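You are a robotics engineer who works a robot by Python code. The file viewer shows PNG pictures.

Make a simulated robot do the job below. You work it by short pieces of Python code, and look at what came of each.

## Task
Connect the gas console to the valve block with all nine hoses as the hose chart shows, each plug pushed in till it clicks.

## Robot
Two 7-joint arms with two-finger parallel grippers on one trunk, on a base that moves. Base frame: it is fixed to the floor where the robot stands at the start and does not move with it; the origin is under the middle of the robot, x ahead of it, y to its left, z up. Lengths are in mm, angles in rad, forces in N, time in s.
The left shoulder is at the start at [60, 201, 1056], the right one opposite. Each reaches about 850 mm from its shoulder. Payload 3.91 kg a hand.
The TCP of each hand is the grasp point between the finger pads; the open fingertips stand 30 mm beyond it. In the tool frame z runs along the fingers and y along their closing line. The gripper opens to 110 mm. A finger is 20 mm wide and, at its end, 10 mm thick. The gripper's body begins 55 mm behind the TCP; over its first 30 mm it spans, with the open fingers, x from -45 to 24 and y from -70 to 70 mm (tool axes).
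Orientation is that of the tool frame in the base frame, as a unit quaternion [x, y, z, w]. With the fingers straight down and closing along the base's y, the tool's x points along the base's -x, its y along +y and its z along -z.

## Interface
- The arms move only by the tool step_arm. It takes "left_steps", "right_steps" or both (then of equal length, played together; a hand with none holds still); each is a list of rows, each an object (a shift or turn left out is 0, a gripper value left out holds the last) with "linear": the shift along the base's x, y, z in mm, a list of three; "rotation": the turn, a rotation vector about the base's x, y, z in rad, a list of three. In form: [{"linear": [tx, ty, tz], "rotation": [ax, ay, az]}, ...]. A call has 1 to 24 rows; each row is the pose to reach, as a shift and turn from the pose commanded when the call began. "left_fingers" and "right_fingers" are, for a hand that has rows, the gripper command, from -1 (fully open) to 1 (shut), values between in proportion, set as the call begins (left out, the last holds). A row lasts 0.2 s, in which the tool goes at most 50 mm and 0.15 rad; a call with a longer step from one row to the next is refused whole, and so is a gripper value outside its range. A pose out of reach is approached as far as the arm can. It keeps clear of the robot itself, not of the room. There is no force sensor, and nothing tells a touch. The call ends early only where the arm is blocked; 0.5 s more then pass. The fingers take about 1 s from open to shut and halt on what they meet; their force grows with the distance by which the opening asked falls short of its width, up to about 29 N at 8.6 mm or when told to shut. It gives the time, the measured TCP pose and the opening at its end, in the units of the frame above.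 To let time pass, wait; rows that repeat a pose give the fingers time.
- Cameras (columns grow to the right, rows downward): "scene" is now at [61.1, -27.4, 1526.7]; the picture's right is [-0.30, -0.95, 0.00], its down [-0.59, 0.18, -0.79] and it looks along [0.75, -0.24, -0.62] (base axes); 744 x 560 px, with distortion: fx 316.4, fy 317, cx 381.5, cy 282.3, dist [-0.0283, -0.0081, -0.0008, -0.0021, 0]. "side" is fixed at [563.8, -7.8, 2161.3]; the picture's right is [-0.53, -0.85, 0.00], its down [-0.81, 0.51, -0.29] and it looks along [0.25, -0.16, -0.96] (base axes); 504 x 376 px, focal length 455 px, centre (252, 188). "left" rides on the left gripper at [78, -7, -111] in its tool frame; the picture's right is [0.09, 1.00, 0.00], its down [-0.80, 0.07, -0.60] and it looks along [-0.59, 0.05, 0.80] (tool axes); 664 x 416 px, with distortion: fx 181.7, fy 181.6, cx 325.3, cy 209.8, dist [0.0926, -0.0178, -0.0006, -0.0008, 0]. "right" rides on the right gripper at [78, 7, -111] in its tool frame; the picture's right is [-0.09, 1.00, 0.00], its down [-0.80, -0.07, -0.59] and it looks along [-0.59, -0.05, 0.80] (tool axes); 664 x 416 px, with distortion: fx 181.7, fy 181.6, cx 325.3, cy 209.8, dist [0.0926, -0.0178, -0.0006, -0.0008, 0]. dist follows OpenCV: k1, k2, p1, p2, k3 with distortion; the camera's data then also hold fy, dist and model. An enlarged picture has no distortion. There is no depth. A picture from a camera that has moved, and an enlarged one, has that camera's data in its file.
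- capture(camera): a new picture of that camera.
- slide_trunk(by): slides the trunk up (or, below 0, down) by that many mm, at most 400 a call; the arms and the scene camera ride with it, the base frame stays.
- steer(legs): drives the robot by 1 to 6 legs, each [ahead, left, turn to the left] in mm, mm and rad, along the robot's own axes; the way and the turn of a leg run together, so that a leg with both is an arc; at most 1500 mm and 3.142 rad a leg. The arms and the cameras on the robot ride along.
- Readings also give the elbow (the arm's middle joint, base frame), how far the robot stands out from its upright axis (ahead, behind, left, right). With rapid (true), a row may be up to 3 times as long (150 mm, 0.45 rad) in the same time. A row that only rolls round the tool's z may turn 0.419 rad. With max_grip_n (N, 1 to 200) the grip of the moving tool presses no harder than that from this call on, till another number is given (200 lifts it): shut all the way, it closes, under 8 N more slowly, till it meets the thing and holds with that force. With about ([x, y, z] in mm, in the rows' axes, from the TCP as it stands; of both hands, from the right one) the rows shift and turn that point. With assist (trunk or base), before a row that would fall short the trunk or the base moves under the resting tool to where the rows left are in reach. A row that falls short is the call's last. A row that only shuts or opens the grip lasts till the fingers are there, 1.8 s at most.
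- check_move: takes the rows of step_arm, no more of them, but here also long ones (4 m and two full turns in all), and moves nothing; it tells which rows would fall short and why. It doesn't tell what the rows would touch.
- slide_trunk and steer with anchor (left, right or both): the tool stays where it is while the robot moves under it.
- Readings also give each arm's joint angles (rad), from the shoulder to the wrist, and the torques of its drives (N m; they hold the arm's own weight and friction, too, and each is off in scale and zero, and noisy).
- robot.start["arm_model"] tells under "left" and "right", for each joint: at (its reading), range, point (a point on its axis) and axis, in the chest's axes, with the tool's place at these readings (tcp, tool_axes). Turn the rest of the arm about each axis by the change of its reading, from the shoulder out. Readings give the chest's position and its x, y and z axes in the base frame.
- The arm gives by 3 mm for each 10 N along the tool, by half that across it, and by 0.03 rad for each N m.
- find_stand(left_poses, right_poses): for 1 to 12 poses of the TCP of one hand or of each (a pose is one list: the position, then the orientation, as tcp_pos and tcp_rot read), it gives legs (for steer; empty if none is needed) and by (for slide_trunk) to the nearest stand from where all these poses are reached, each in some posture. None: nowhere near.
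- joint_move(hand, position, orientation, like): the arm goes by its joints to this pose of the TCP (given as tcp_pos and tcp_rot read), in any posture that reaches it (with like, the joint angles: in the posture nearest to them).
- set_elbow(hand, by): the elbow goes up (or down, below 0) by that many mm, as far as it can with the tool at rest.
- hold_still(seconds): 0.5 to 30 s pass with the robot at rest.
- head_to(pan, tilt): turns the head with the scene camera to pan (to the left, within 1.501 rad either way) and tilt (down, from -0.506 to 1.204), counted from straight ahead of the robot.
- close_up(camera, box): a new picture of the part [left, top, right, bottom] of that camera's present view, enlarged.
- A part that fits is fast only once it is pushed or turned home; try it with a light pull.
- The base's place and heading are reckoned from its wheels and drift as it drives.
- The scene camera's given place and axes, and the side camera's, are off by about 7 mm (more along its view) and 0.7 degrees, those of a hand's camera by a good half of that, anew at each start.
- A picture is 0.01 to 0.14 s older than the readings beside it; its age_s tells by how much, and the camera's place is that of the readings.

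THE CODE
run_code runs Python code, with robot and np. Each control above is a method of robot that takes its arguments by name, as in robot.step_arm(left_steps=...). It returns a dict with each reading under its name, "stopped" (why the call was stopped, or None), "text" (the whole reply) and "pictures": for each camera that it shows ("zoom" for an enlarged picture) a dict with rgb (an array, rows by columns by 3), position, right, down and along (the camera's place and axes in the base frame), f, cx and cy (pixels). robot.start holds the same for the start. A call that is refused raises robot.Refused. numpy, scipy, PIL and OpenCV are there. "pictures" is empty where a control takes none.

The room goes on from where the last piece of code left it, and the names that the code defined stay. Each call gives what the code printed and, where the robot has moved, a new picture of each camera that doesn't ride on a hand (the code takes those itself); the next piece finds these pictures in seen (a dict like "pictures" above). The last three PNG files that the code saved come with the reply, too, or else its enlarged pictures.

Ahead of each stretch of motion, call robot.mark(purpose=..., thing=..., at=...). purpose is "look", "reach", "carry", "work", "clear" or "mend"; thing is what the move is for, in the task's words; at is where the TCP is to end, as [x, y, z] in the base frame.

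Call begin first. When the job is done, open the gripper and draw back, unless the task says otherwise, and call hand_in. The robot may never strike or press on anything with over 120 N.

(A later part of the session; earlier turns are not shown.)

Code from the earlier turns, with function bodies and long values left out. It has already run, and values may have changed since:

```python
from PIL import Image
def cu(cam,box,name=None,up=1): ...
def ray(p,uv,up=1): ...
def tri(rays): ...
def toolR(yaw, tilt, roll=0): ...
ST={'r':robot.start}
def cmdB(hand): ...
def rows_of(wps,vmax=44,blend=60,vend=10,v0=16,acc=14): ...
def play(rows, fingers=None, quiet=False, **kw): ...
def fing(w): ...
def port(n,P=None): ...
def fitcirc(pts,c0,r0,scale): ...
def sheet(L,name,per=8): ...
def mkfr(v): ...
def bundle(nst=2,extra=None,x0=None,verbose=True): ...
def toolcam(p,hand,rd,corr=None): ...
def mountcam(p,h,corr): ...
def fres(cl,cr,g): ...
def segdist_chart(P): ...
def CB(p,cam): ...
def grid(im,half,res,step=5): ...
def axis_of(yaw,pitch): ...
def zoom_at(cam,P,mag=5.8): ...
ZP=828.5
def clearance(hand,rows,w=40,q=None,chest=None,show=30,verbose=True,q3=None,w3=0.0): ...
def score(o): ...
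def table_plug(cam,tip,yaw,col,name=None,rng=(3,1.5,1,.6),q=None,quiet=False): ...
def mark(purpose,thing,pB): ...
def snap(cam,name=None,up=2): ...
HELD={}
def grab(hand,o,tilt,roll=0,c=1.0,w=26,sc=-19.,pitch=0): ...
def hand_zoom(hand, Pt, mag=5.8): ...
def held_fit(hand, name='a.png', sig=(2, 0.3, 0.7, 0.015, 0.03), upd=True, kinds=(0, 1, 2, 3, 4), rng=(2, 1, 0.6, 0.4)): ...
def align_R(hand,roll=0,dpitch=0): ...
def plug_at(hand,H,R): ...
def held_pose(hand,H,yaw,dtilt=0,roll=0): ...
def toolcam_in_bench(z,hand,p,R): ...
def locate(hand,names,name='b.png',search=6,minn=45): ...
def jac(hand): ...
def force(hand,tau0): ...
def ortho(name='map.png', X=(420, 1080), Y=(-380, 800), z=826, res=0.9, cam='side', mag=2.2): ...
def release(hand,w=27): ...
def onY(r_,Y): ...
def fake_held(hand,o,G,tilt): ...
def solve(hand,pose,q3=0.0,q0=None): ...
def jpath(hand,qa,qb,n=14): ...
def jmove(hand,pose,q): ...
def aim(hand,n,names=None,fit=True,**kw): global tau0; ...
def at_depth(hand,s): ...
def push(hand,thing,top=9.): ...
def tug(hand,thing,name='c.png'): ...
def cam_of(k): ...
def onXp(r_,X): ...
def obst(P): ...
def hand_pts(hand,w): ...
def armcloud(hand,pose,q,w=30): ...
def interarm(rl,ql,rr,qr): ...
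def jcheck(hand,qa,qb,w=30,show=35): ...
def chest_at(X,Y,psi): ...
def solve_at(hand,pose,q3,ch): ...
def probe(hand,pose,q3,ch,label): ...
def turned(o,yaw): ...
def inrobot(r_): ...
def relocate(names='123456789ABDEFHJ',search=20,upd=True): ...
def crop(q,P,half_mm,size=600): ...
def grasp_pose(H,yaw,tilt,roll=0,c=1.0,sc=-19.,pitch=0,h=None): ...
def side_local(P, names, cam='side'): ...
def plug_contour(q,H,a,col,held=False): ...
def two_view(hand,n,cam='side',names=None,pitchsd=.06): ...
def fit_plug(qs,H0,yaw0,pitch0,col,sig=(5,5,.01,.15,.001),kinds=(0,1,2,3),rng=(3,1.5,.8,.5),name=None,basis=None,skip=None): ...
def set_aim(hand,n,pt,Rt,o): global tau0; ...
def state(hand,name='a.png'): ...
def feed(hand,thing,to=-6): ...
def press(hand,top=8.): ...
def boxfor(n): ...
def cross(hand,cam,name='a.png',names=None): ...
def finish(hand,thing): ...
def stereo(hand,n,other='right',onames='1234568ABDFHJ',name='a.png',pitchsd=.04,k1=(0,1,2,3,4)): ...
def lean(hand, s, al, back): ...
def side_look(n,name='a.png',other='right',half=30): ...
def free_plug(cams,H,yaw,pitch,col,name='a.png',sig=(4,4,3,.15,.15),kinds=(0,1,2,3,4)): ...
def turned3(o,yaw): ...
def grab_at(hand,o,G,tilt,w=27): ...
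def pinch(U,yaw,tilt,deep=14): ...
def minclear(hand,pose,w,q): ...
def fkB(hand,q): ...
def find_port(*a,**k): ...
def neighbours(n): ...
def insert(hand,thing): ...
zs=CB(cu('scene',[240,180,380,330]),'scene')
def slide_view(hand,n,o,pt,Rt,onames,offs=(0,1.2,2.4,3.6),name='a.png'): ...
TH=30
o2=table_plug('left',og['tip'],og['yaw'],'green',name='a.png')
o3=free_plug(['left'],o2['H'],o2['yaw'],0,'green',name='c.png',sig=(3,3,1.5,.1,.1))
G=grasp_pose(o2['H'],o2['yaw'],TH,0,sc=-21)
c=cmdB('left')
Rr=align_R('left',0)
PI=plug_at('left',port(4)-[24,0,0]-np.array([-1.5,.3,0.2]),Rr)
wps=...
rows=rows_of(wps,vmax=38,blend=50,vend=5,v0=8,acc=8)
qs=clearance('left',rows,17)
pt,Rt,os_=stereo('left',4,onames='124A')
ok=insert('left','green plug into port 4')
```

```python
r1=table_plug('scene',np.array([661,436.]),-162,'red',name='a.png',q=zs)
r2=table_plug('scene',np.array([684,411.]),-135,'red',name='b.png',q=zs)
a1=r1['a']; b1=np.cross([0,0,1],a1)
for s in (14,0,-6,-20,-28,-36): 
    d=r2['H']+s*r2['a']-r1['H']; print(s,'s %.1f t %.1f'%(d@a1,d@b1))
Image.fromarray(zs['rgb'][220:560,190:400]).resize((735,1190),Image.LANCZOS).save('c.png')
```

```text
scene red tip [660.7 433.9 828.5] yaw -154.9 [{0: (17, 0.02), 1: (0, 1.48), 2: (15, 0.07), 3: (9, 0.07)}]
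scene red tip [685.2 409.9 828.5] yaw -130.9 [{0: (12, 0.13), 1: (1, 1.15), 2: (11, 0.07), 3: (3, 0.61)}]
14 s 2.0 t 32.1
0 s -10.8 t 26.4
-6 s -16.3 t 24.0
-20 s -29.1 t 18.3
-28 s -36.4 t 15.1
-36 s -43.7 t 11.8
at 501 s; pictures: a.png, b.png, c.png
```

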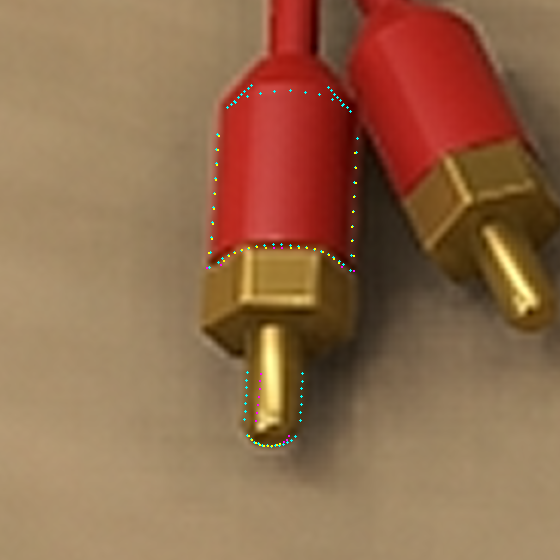

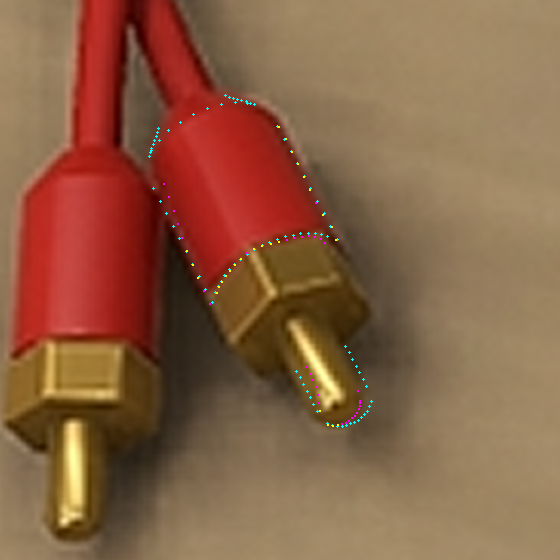

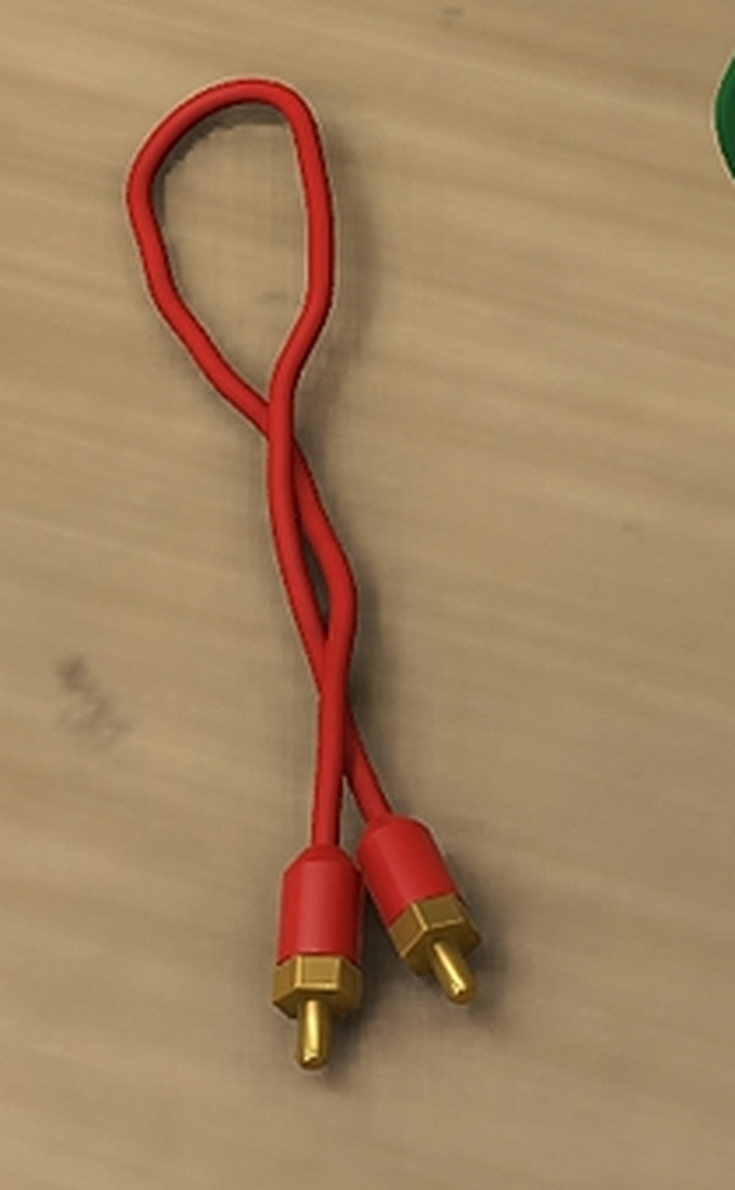

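```python
TH=18
G=grasp_pose(r1['H'],r1['yaw'],TH,0,sc=3.5); PG=(G[0]-45*G[1][:,2],G[1])
c=cmdB('left'); c=(c[0]+[2.5,0,0],c[1])
wps=[c,(c[0]-42*c[1][:,2],c[1]),(np.array([812,110,1072.]),toolR(-12,14)),(np.array([790,290,1072.]),toolR(-62,6)),(np.array([730,410,1010.]),toolR(-125,12)),(G[0]-80*G[1][:,2],toolR(-150,17)),PG]
rows=rows_of(wps,vmax=48,blend=60,vend=10,v0=10,acc=13)
qs=clearance('left',rows,23)
print(np.round(qs[::3],2).tolist()); print(minclear('left',G,23,qs[-1]))
```

```text
24 rows; {'fing-console': (14, 0), 'fing-3': (28, 0), 'fing-5': (27, 0), 'fing-4': (2, 0), 'body-console': (24, 0), 'body-gauge': (12, 0)} | q_end [ 1.27  1.18  1.24  1.56 -1.32  1.58 -2.47] elbow [ 453.2  550.8 1162.2] min|q6| 1.04 max dq 0.22
[[0.08, 0.95, 0.78, 1.64, -1.53, 1.04, 1.35], [0.26, 0.83, 0.95, 1.69, -1.24, 1.14, 0.96], [0.57, 0.78, 1.11, 1.71, -1.09, 1.23, 0.3], [0.81, 0.79, 1.23, 1.66, -1.04, 1.35, -0.35], [1.0, 0.85, 1.32, 1.65, -1.04, 1.42, -0.9], [1.14, 0.92, 1.38, 1.63, -1.07, 1.5, -1.43], [1.23, 1.01, 1.38, 1.59, -1.14, 1.58, -1.95], [1.27, 1.13, 1.29, 1.55, -1.26, 1.61, -2.41]]
([(78, 'body-table'), (103, 'cam-table'), (115, 'wrist-table')], array([ 1.3,  1.2,  1.2,  1.6, -1.4,  1.5, -2.5]))
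at 501 s; pictures: none, as the robot has not moved
```

```python
mark('clear','green plug in port 4',c[0]-42*c[1][:,2])
release('left',24)
wps[0]=cmdB('left'); rows=rows_of(wps,vmax=48,blend=60,vend=10,v0=10,acc=13)
mark('reach','plug of the red hose 2-A',PG[0])
r=play({'left':rows})
snap('left','c.png')
r1b=free_plug(['left'],r1['H'],r1['yaw'],-3,'red',name='a.png',sig=(4,4,1.5,.12,.1))
r2b=free_plug(['left'],r2['H'],r2['yaw'],-2,'red',name='b.png',sig=(4,4,1.5,.12,.1))
```

```text
left t 507.2 tcpB [689.  447.7 896.8] err [-1.   0.1  1.1] roterr(mrad) [ 0.  -3.2 -8.1] w 23.5 q [ 1.26  1.16  1.22  1.57 -1.29  1.57 -2.48] elbowB [ 453.6  550.8 1168.1] chest z 1142.4
['left'] H [673.9 441.6 830.9] tip [661.2 435.9 829.4] yaw -156.0 pitch -6.4 [{0: (20, -0.01), 1: (8, 0.09), 2: (19, -0.01), 3: (13, 0.03), 4: (4, 0.03)}]
['left'] H [693.8 422.8 831. ] tip [684.5 412.3 831. ] yaw -131.6 pitch 0.1 [{0: (19, -0.03), 1: (11, 0.05), 2: (19, -0.01), 3: (13, -0.01), 4: (3, 0.22)}]
at 507 s; pictures: scene, side, c.png, a.png, b.png
```

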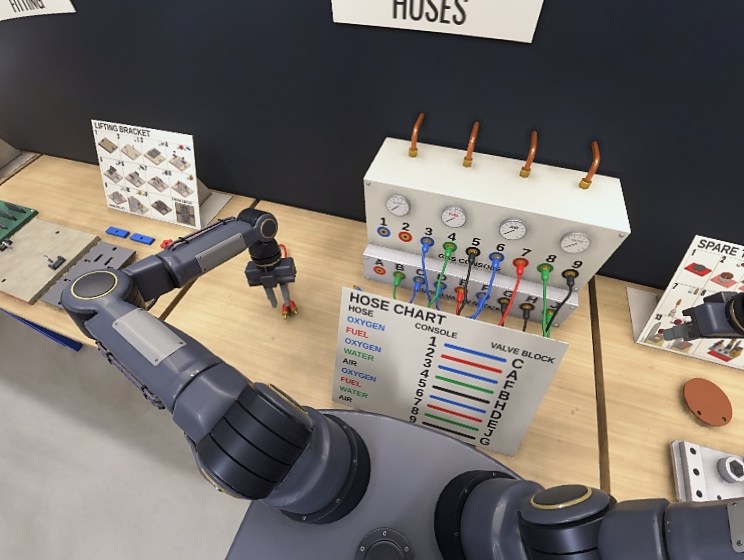

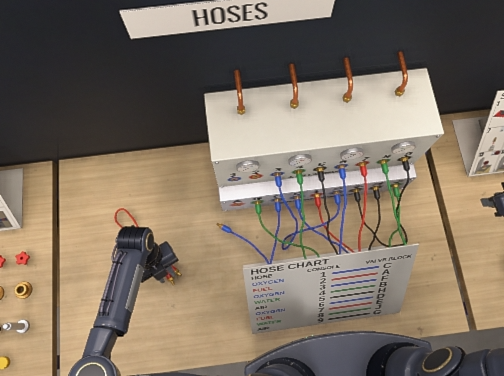

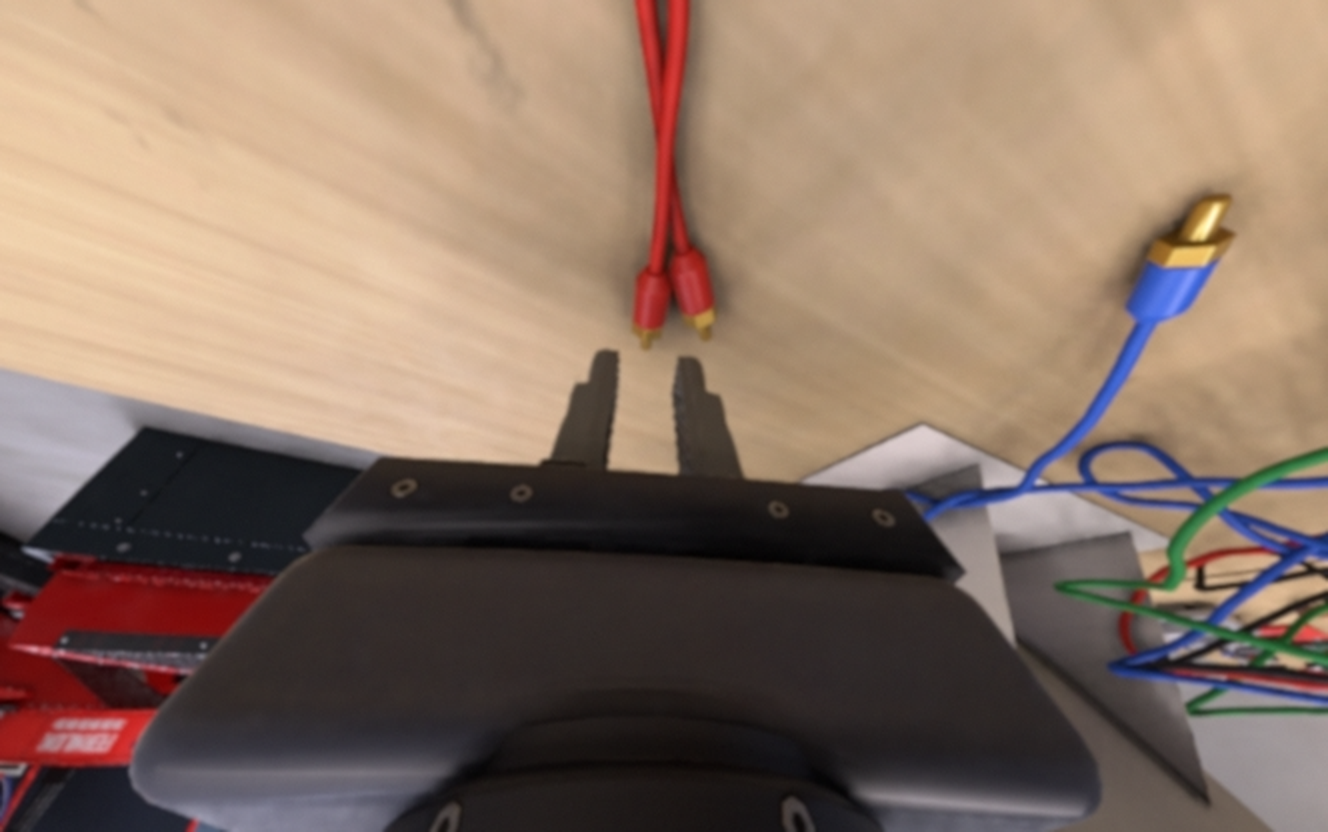

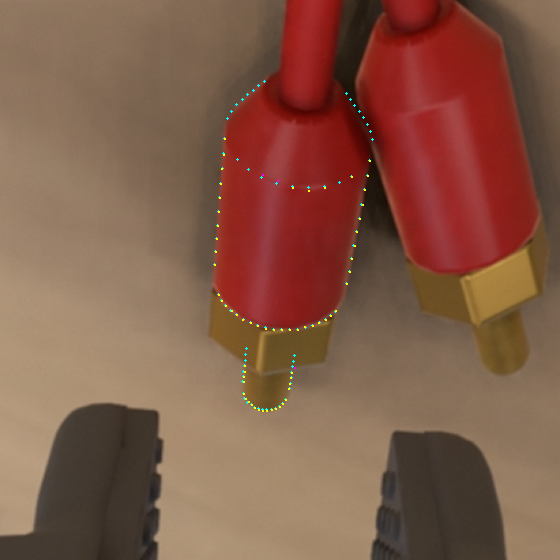

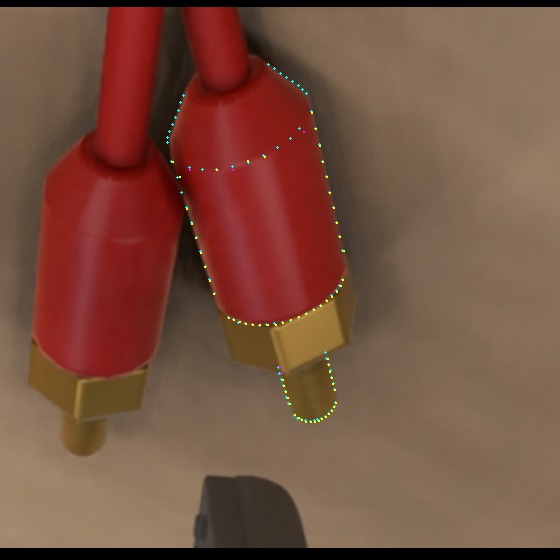

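```python
def onray(o,z,cam='left'):
    q=CB(robot.capture(camera=cam)['pictures'][cam],cam); v=o['H']-np.array(q['position']); o=dict(o); o['H']=o['H']+v*(z-o['H'][2])/v[2]; return o
ra=onray(r1b,829.6); rb=onray(r2b,829.6)
a1=axis_of(np.radians(ra['yaw']),0); b1=np.cross([0,0,1],a1)
for s in (14,0,-6,-20,-28): 
    d=rb['H']+s*rb['a']-ra['H']; print(s,'s %.1f t %.1f'%(d@a1,d@b1))
Hf=np.r_[ra['H'][:2],ZP]
G=grasp_pose(Hf-1.8*b1,ra['yaw'],TH,0,sc=3.0)
mark('reach','plug of the red hose 2-A',G[0])
ok=grab_at('left',ra,G,TH,w=24); print(ok)
snap('left','b.png')
z,qt=hand_zoom('left',HELD['left']['H']-8*HELD['left']['a']); Image.fromarray(z['rgb']).save('a.png')
```

```text
14 s 2.1 t 31.3
0 s -10.7 t 25.5
-6 s -16.1 t 23.0
-20 s -28.9 t 17.2
-28 s -36.2 t 13.9
down err [-0.2  1.5  0.5]
left t 509.3 tcpB [676.8 444.9 853.5] err [0.2 0.2 0.6] roterr(mrad) [-2.2  2.6  0.3] w 16.8 q [ 1.29  1.24  1.16  1.58 -1.38  1.5  -2.48] elbowB [ 449.2  553.7 1147.7] chest z 1147.1
True
at 509 s; pictures: scene, side, b.png, a.png
```

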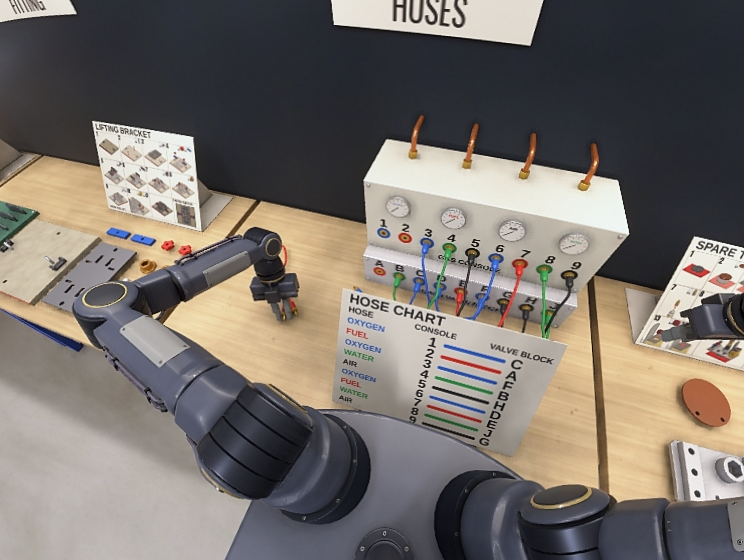

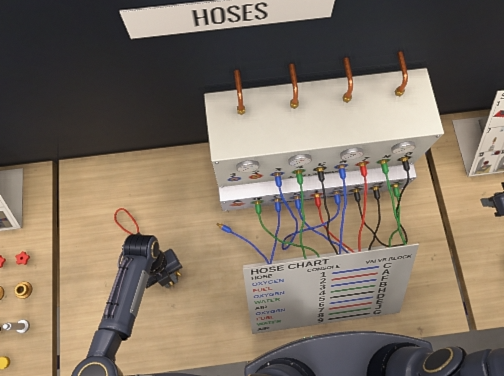

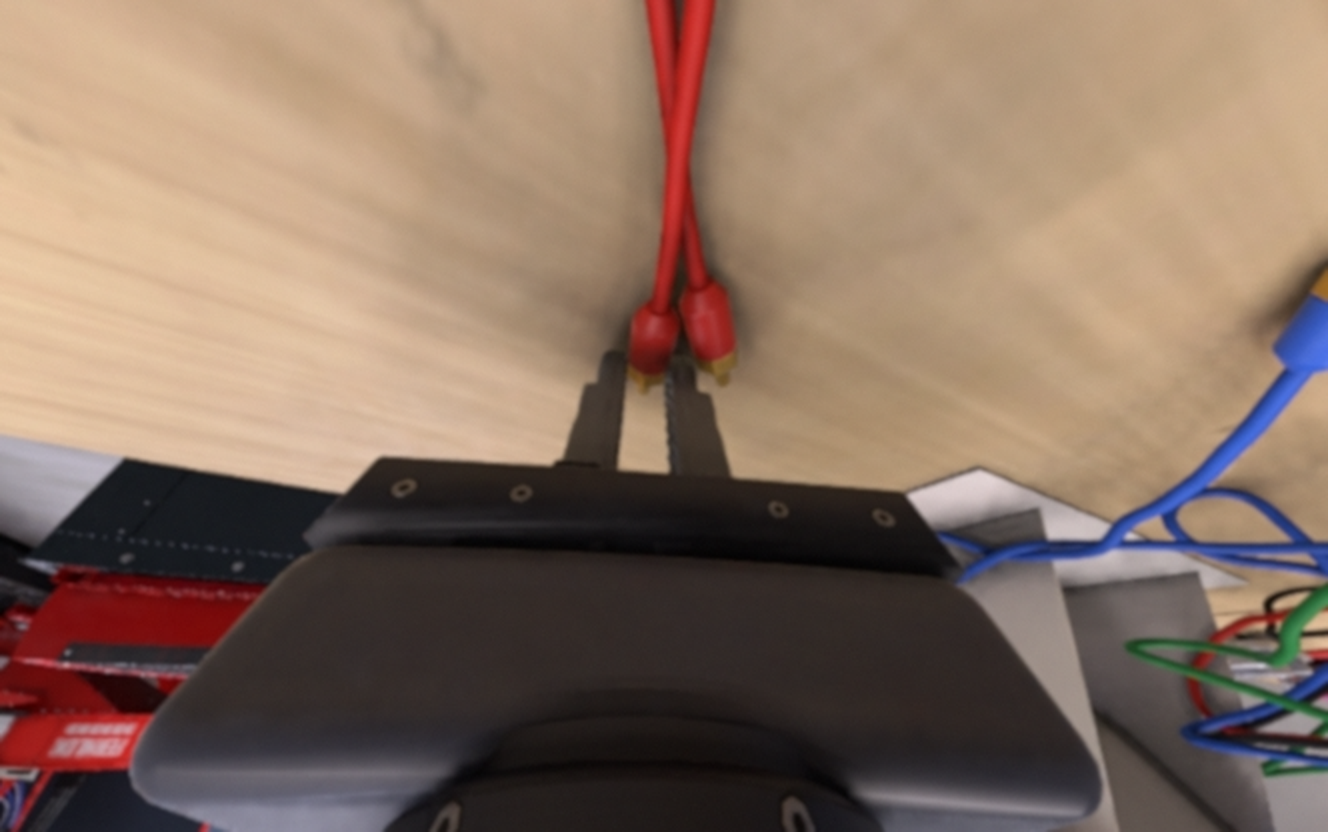

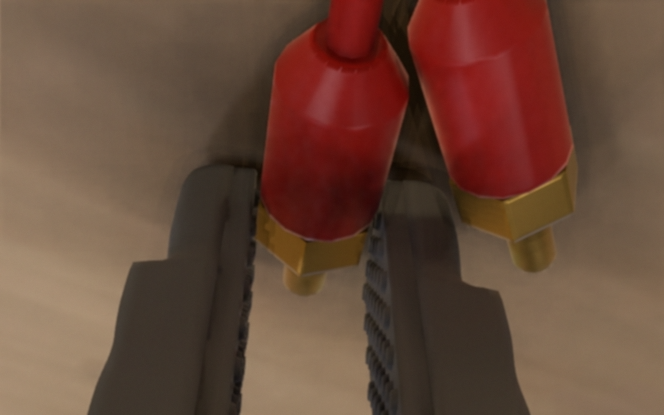

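```python
c=cmdB('left'); y0=ra['yaw']
def Gat(t,s,dz,dy,sc=3.0): return grasp_pose(Hf+(t-1.8)*b1+s*a1+[0,0,dz],y0+dy,TH,0,sc=sc)
wps=[c,Gat(0,2,30,0),Gat(66,-4,30,17),Gat(70,-6,0.3,19)]
rows=rows_of(wps,vmax=26,blend=18,vend=6,v0=10,acc=8); print(len(rows))
mark('carry','red plug, off its twisted neighbour',rows[-1][0])
r=play({'left':rows}); snap('left','b.png')
HELD['left']['H0']=HELD['left']['H'].copy()
of=held_fit('left','a.png',sig=(3,.5,1.5,.06,.15))
```

```text
8
left t 511.4 tcpB [710.1 384.6 853. ] err [ 0.4  0.  -0.2] roterr(mrad) [-4.4 -4.  -3.1] w 16.8 q [ 1.2   1.28  1.16  1.59 -1.33  1.43 -2.06] elbowB [ 478.1  540.8 1135.4] chest z 1147.3
held: dH [-3.  -2.1  0.5] dtip [-3.  -2.7  0.6] yaw -2.7 pitch -5.8 [{0: (20, -0.02), 1: (3, -0.21), 2: (19, 0.0), 3: (13, -0.02), 4: (2, 0.32)}]
at 512 s; pictures: scene, side, b.png, a.png
```

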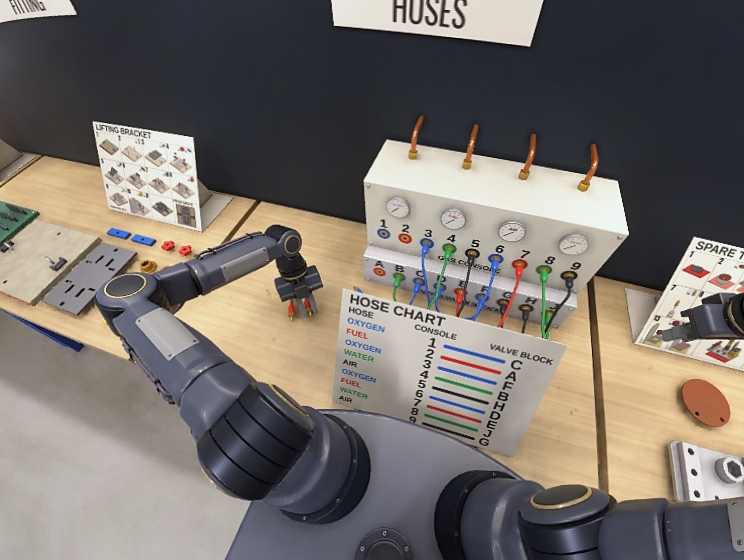

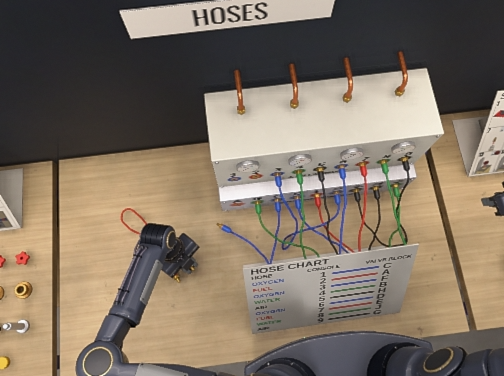

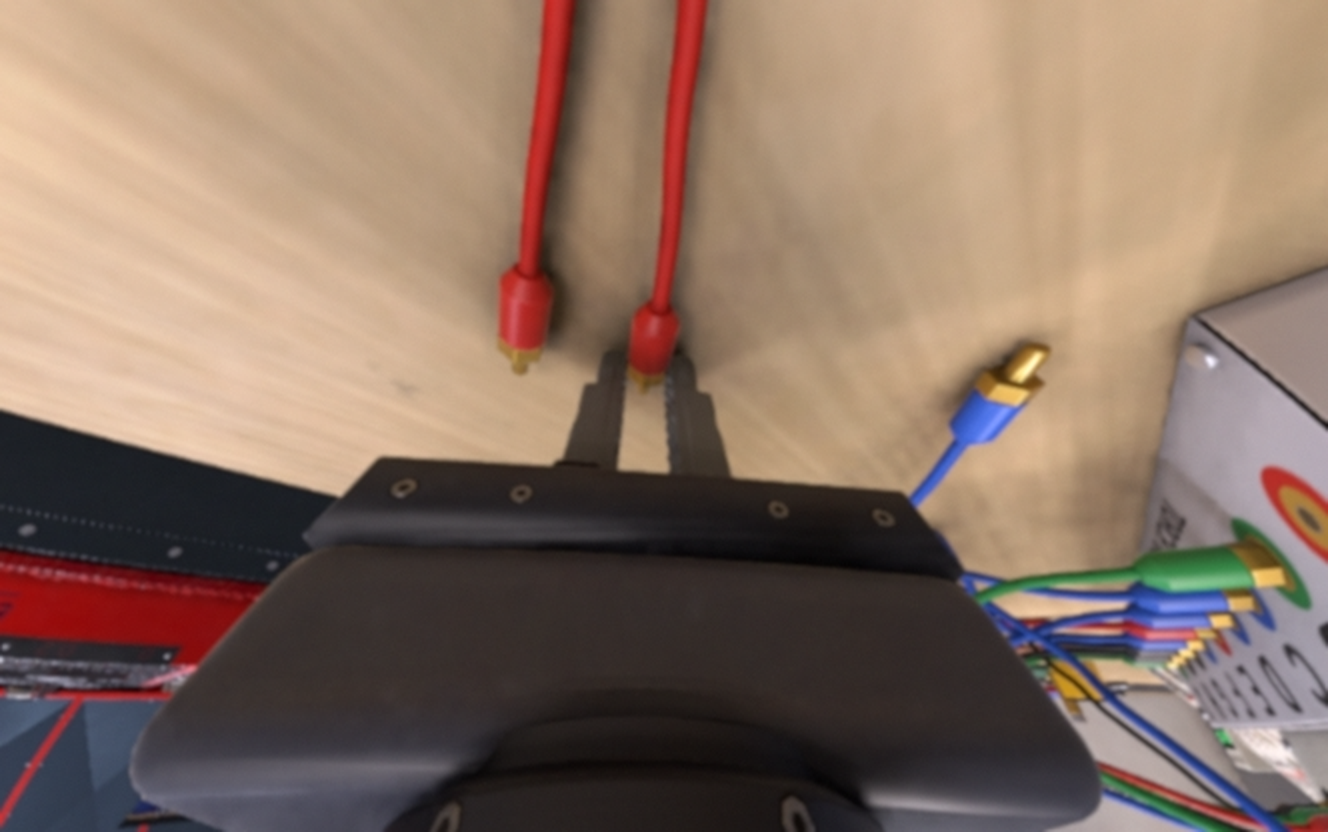

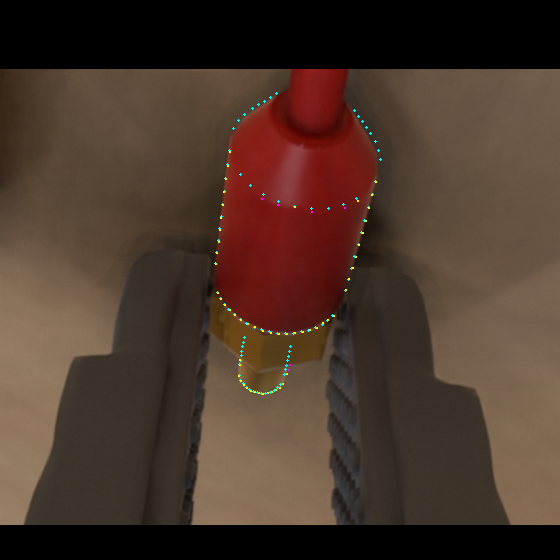

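```python
c=cmdB('left'); h=HELD['left']; Hn=c[0]+c[1]@h['H']; an=c[1]@h['a']; yn=np.degrees(np.arctan2(an[1],an[0])); print(Hn,yn)
on={'H':np.r_[Hn[:2],ZP],'a':axis_of(np.radians(yn),0),'col':'red','yaw':yn}
G=grasp_pose(on['H'],yn,TH,0,sc=-19.5)
mark('reach','body of the red plug',G[0])
play({'left':[c]},fingers={'left':fing(27)},quiet=True)
rows=rows_of([c,G],vmax=14,vend=6,v0=8,acc=6); play({'left':rows},quiet=True); play({'left':[G]},fingers={'left':1})
fake_held('left',on,G,TH); h=HELD['left']; h['H0']=h['H'].copy(); h['a0']=h['a'].copy()
of=held_fit('left','a.png',sig=(2,.3,.7,.015,.08)); snap('left','b.png')
ortho('c.png',X=(560,1050),Y=(200,720),res=0.7,mag=3)
```

```text
[708.1 383.4 830.4] -139.65047957484464
left t 515.6 tcpB [729.3 402.  852.9] err [ 0.4  0.8 -0. ] roterr(mrad) [-5.2 -5.8 -5.6] w 15.3 q [ 1.15  1.29  1.15  1.49 -1.32  1.46 -2.17] elbowB [ 491.7  538.1 1134.6] chest z 1147.3
held: dH [ 0.2 -0.   0. ] dtip [-0.   0.2 -2.3] yaw 0.9 pitch -9.4 [{0: (10, 0.07), 1: (2, -0.21), 2: (18, -0.04), 3: (9, 0.0), 4: (1, -0.22)}]
at 516 s; pictures: scene, side, a.png, b.png, c.png
```

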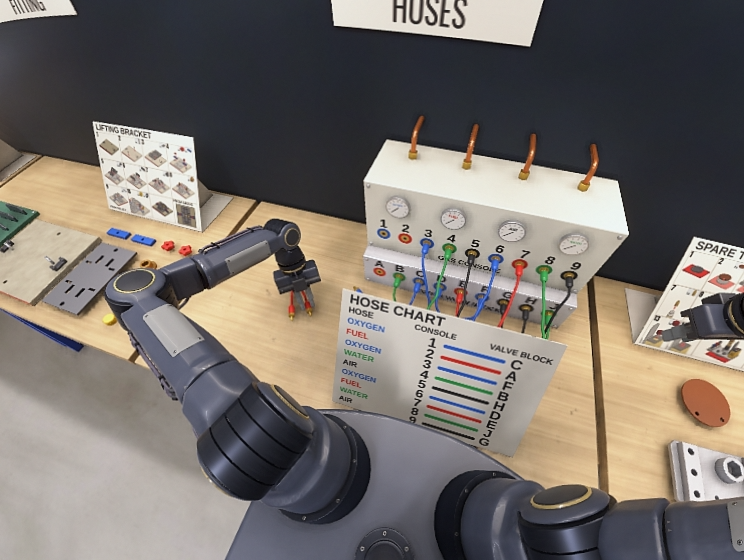

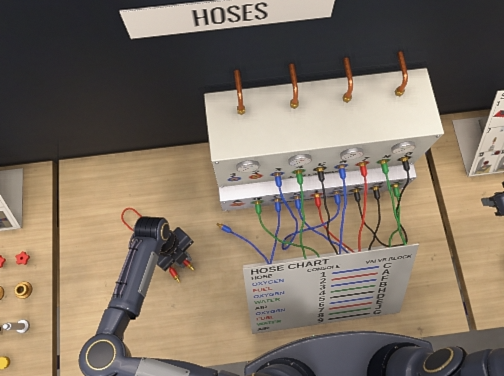

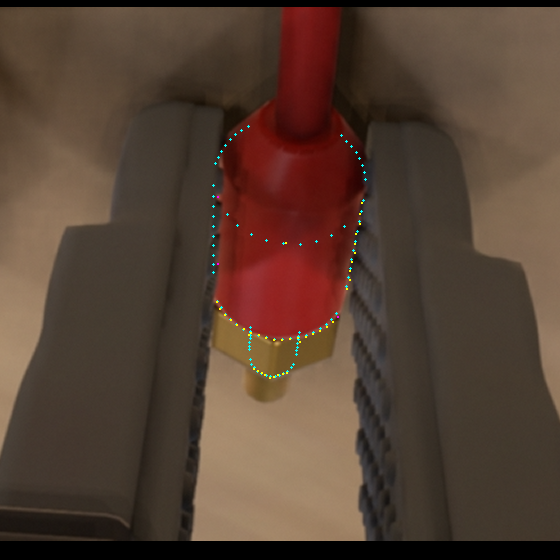

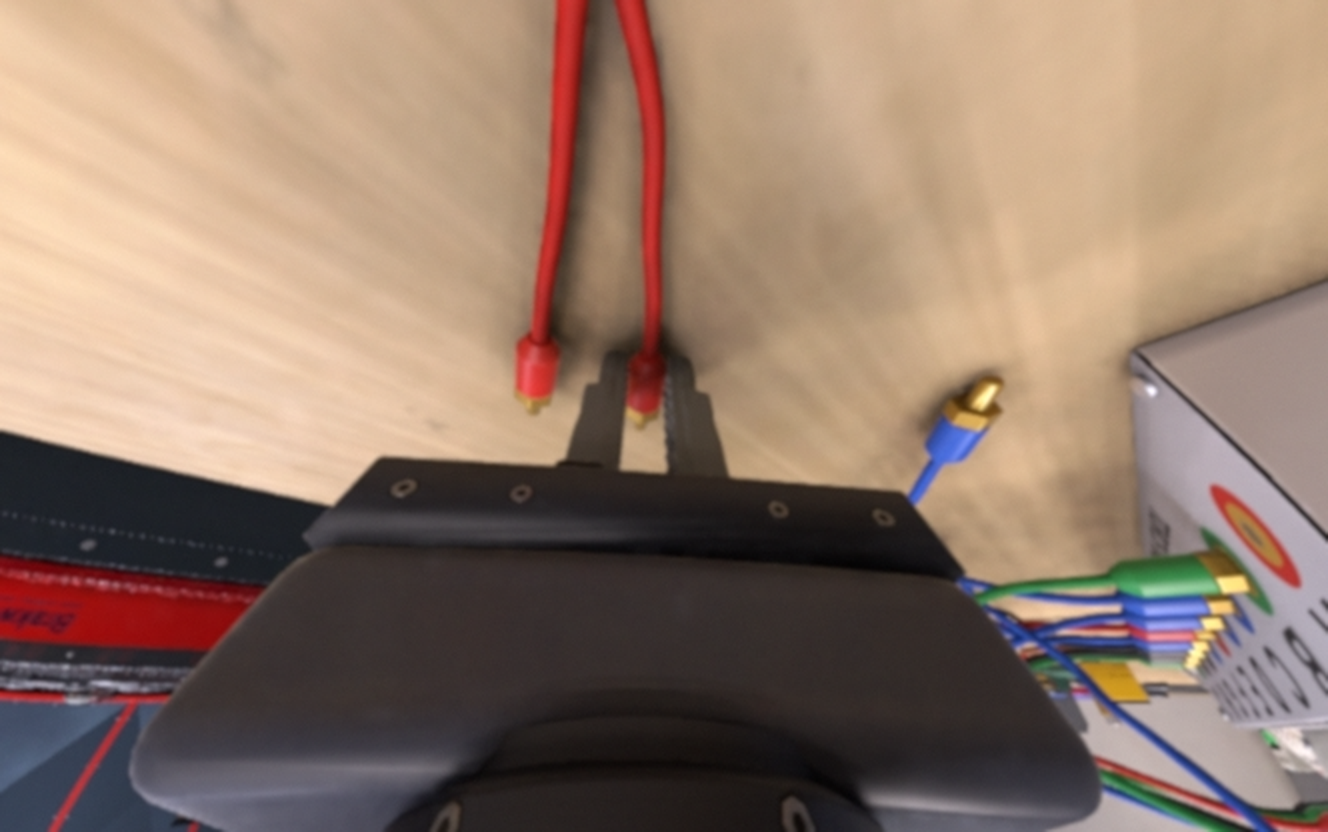

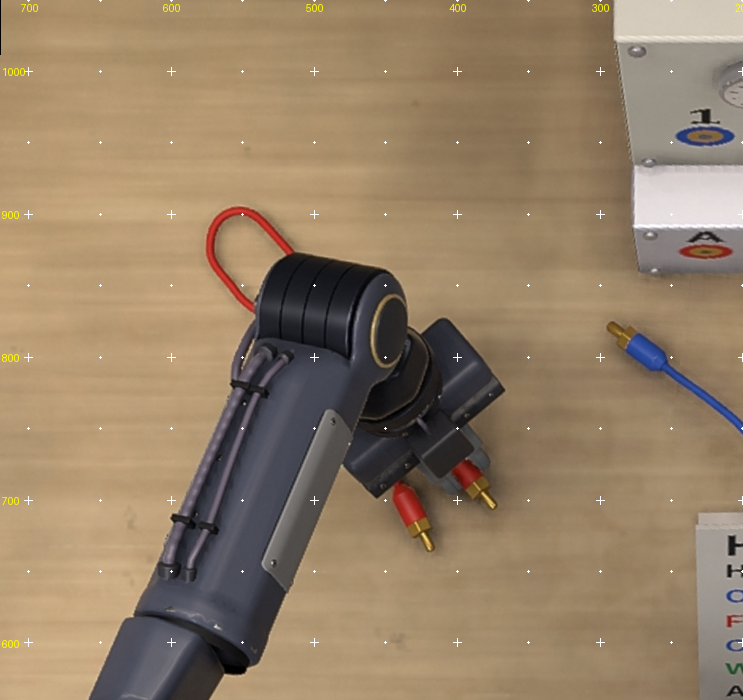

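```python
h=HELD['left']; Rn=toolR(0,TH)
h['H0']=h['H0']+Rn.T@np.array([1.0,0,0]); h['a0']=Rn.T@axis_of(0,np.radians(1)); h['H']=h['H0'].copy(); h['a']=h['a0'].copy()
of=held_fit('left','a.png',sig=(2,.3,.7,.015,.04),rng=(1.2,.8,.6,.4))
```

```text
held: dH [ 3.1 -0.1 -0.5] dtip [ 3.1 -0.4 -0.5] yaw -1.0 pitch 1.0 [{0: (19, 0.06), 1: (6, 0.2), 2: (19, -0.03), 3: (13, 0.01), 4: (6, -0.11)}]
at 516 s; pictures: a.png
```

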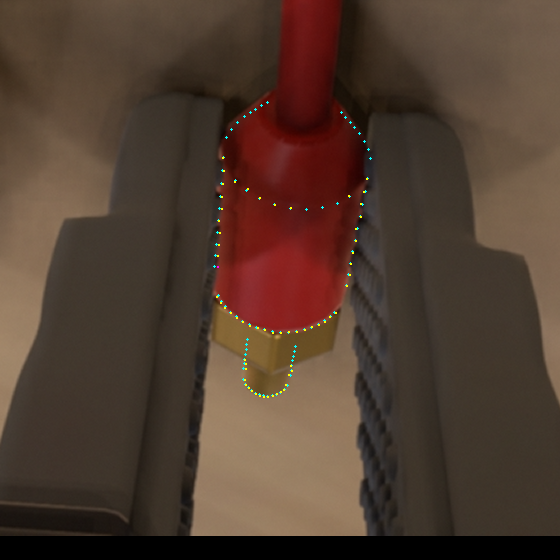

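```python
h['H0']=h['H'].copy(); h['a0']=h['a'].copy()
c=cmdB('left')
wps=[c,held_pose('left',(716,391,890),-133,0),held_pose('left',(770,440,1080),-95,4),held_pose('left',(815,445,1280),-42,12),held_pose('left',(850,395,1420),0,18)]
rows=rows_of(wps,vmax=42,blend=90,vend=4,v0=9,acc=7)
qs=clearance('left',rows,17); print(np.round(qs[::3],2).tolist())
if np.abs(np.diff(qs,axis=0)).max()<0.3 and len(rows)<=30:
    mark('carry','red hose to port A',rows[-1][0])
    r=play({'left':rows})
    zs=CB(cu('scene',[190,20,400,330]),'scene'); zd=CB(cu('side',[100,150,240,300]),'side')
    Image.fromarray(zs['rgb']).save('a.png'); Image.fromarray(zd['rgb']).save('b.png')
```

```text
26 rows; {'fing-table': (10, 0)} | q_end [ 0.78  0.32  1.27  0.89 -0.8   1.55  0.04] elbow [ 435.1  407.5 1422.7] min|q6| 1.47 max dq 0.14
[[1.15, 1.28, 1.16, 1.48, -1.3, 1.47, -2.16], [1.16, 1.17, 1.25, 1.45, -1.19, 1.55, -2.07], [1.17, 1.03, 1.36, 1.3, -1.0, 1.65, -1.86], [1.16, 0.89, 1.42, 1.14, -0.85, 1.72, -1.59], [1.18, 0.76, 1.47, 1.08, -0.72, 1.69, -1.27], [1.19, 0.62, 1.49, 1.02, -0.64, 1.63, -0.93], [1.16, 0.46, 1.46, 1.01, -0.6, 1.54, -0.55], [0.98, 0.34, 1.36, 0.96, -0.68, 1.5, -0.17], [0.8, 0.32, 1.27, 0.9, -0.79, 1.54, 0.03]]
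left t 522.6 tcpB [ 812.3  397.  1433.4] err [-0.   1.9 -0.5] roterr(mrad) [ 2.4  0.2 -6.2] w 15.3 q [ 0.79  0.31  1.26  0.9  -0.78  1.54  0.03] elbowB [ 432.5  407.9 1424.9] chest z 1146.9
at 523 s; pictures: scene, side, a.png, b.png
```

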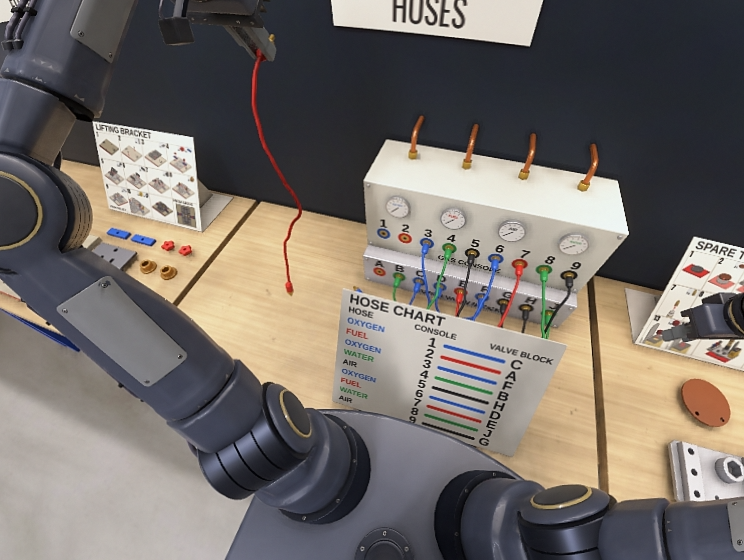

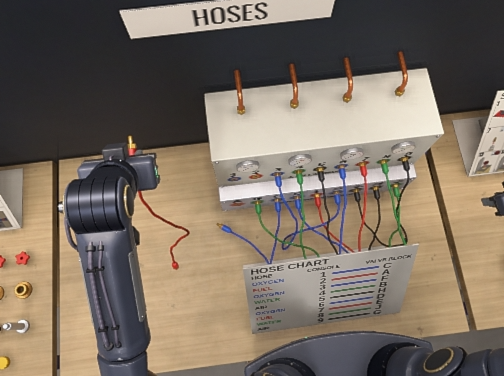

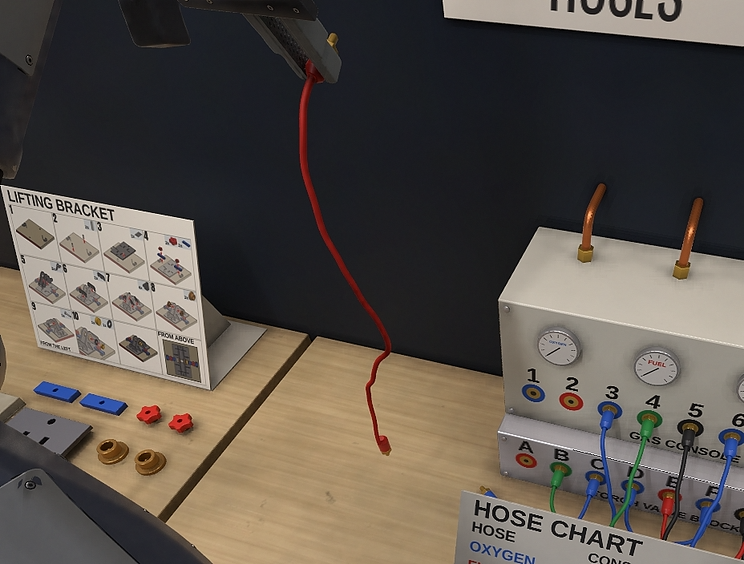

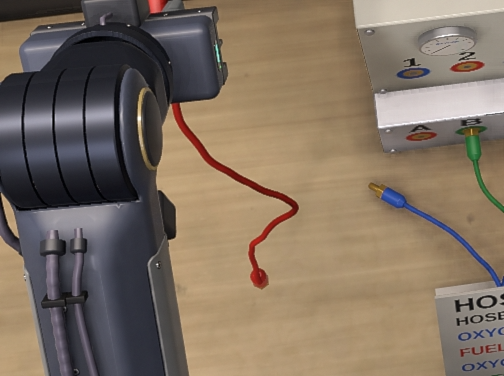

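```python
print(tri([ray(zs,(384,444)),ray(zd,(259,277))]))
of=held_fit('left','a.png',sig=(1.5,.3,.7,.015,.03),rng=(1,.6,.4))
c=cmdB('left'); Rr=align_R('left',0); PI=plug_at('left',port('A')-[24,0,0]-np.array([-1.5,.5,1.0]),Rr)
wps=[c,held_pose('left',(872,392,1340),0,14),held_pose('left',(866,368,1200),0,6),held_pose('left',(850,318,1050),0,0),held_pose('left',(835,248,945),0,-3),held_pose('left',(831,226,893),0,-2),PI]
rows=rows_of(wps,vmax=37,blend=60,vend=5,v0=7,acc=7)
qs=clearance('left',rows,17); m=minclear('left',PI,17,qs[-1])[0]; print(m, minclear('left',(PI[0]+[23,0,0],PI[1]),17,qs[-1])[0])
```

```text
(array([ 708.7,  385.9, 1033.9]), [17.62812650207866, 17.628126502078544])
held: dH [0.2 0.1 0. ] dtip [0.2 0.2 0.2] yaw -0.4 pitch 1.5 [{0: (11, 0.05), 1: (3, -0.2), 2: (18, -0.02), 3: (12, -0.03), 4: (6, 0.01)}]
20 rows; {'fing-B': (30, 19), 'cam-chart': (19, 14)} | q_end [ 0.54  0.95  0.68  1.85 -1.58  0.8   1.14] elbow [ 594.6  426.7 1282.5] min|q6| 0.80 max dq 0.11
[(30, 'fing-B'), (35, 'fing-valve'), (36, 'fore-chart')] [(12, 'fing-valve'), (30, 'fing-B'), (36, 'body-valve')]
at 527 s; pictures: a.png
```

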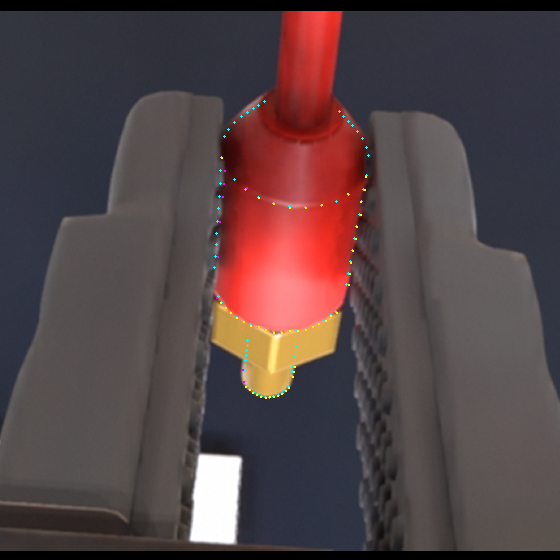

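```python
mark('carry','red plug to port A',PI[0])
r=play({'left':rows})
of=held_fit('left','a.png',sig=(1.5,.3,.7,.015,.03),rng=(1,.6,.4)); snap('left','b.png');snap('right','c.png')
pt,Rt,os_=stereo('left','A',onames='12A')
```

```text
left t 532.3 tcpB [806.3 225.4 903.7] err [-0.2  0.  -0.4] roterr(mrad) [ 3.4  2.1 -0.5] w 15.3 q [ 0.53  0.94  0.66  1.85 -1.58  0.79  1.15] elbowB [ 594.1  424.  1286.5] chest z 1147.8
held: dH [ 0.8  0.1 -0.4] dtip [ 0.8  0.1 -0.2] yaw -1.0 pitch 1.9 [{0: (17, 0.01), 1: (0, -0.3), 2: (18, -0.03), 3: (12, -0.03), 4: (8, 0.05)}]
locate [('A', 77, 0.4), ('B', 98, 0.5), ('C', 104, 0.1), ('D', 111, 0.3)] true-cmd [-1.   0.4 -0.   3.4  0.1 -2.2] sd [0.5 0.1 0.5 2.2 6.  3.1]
locate [('1', 144, 0.2), ('2', 115, 0.3), ('A', 69, 0.9)] true-cmd [-1.8 -0.7  0.3 -2.4 -1.1 -1.3] sd [2.5 2.6 2.2 3.5 4.6 3.8]
before [-8.8 -0.3 -1.4] stereo: tip [-10.1  -0.5  -0.7] yaw -1.0 pitch -0.1 [{0: (17, 0.09), 1: (3, -0.23), 2: (19, -0.03), 3: (8, -0.12), 4: (6, 0.02)}, {0: (0, -0.62), 3: (11, 0.01)}]
at 532 s; pictures: scene, side, b.png, c.png, a.png
```

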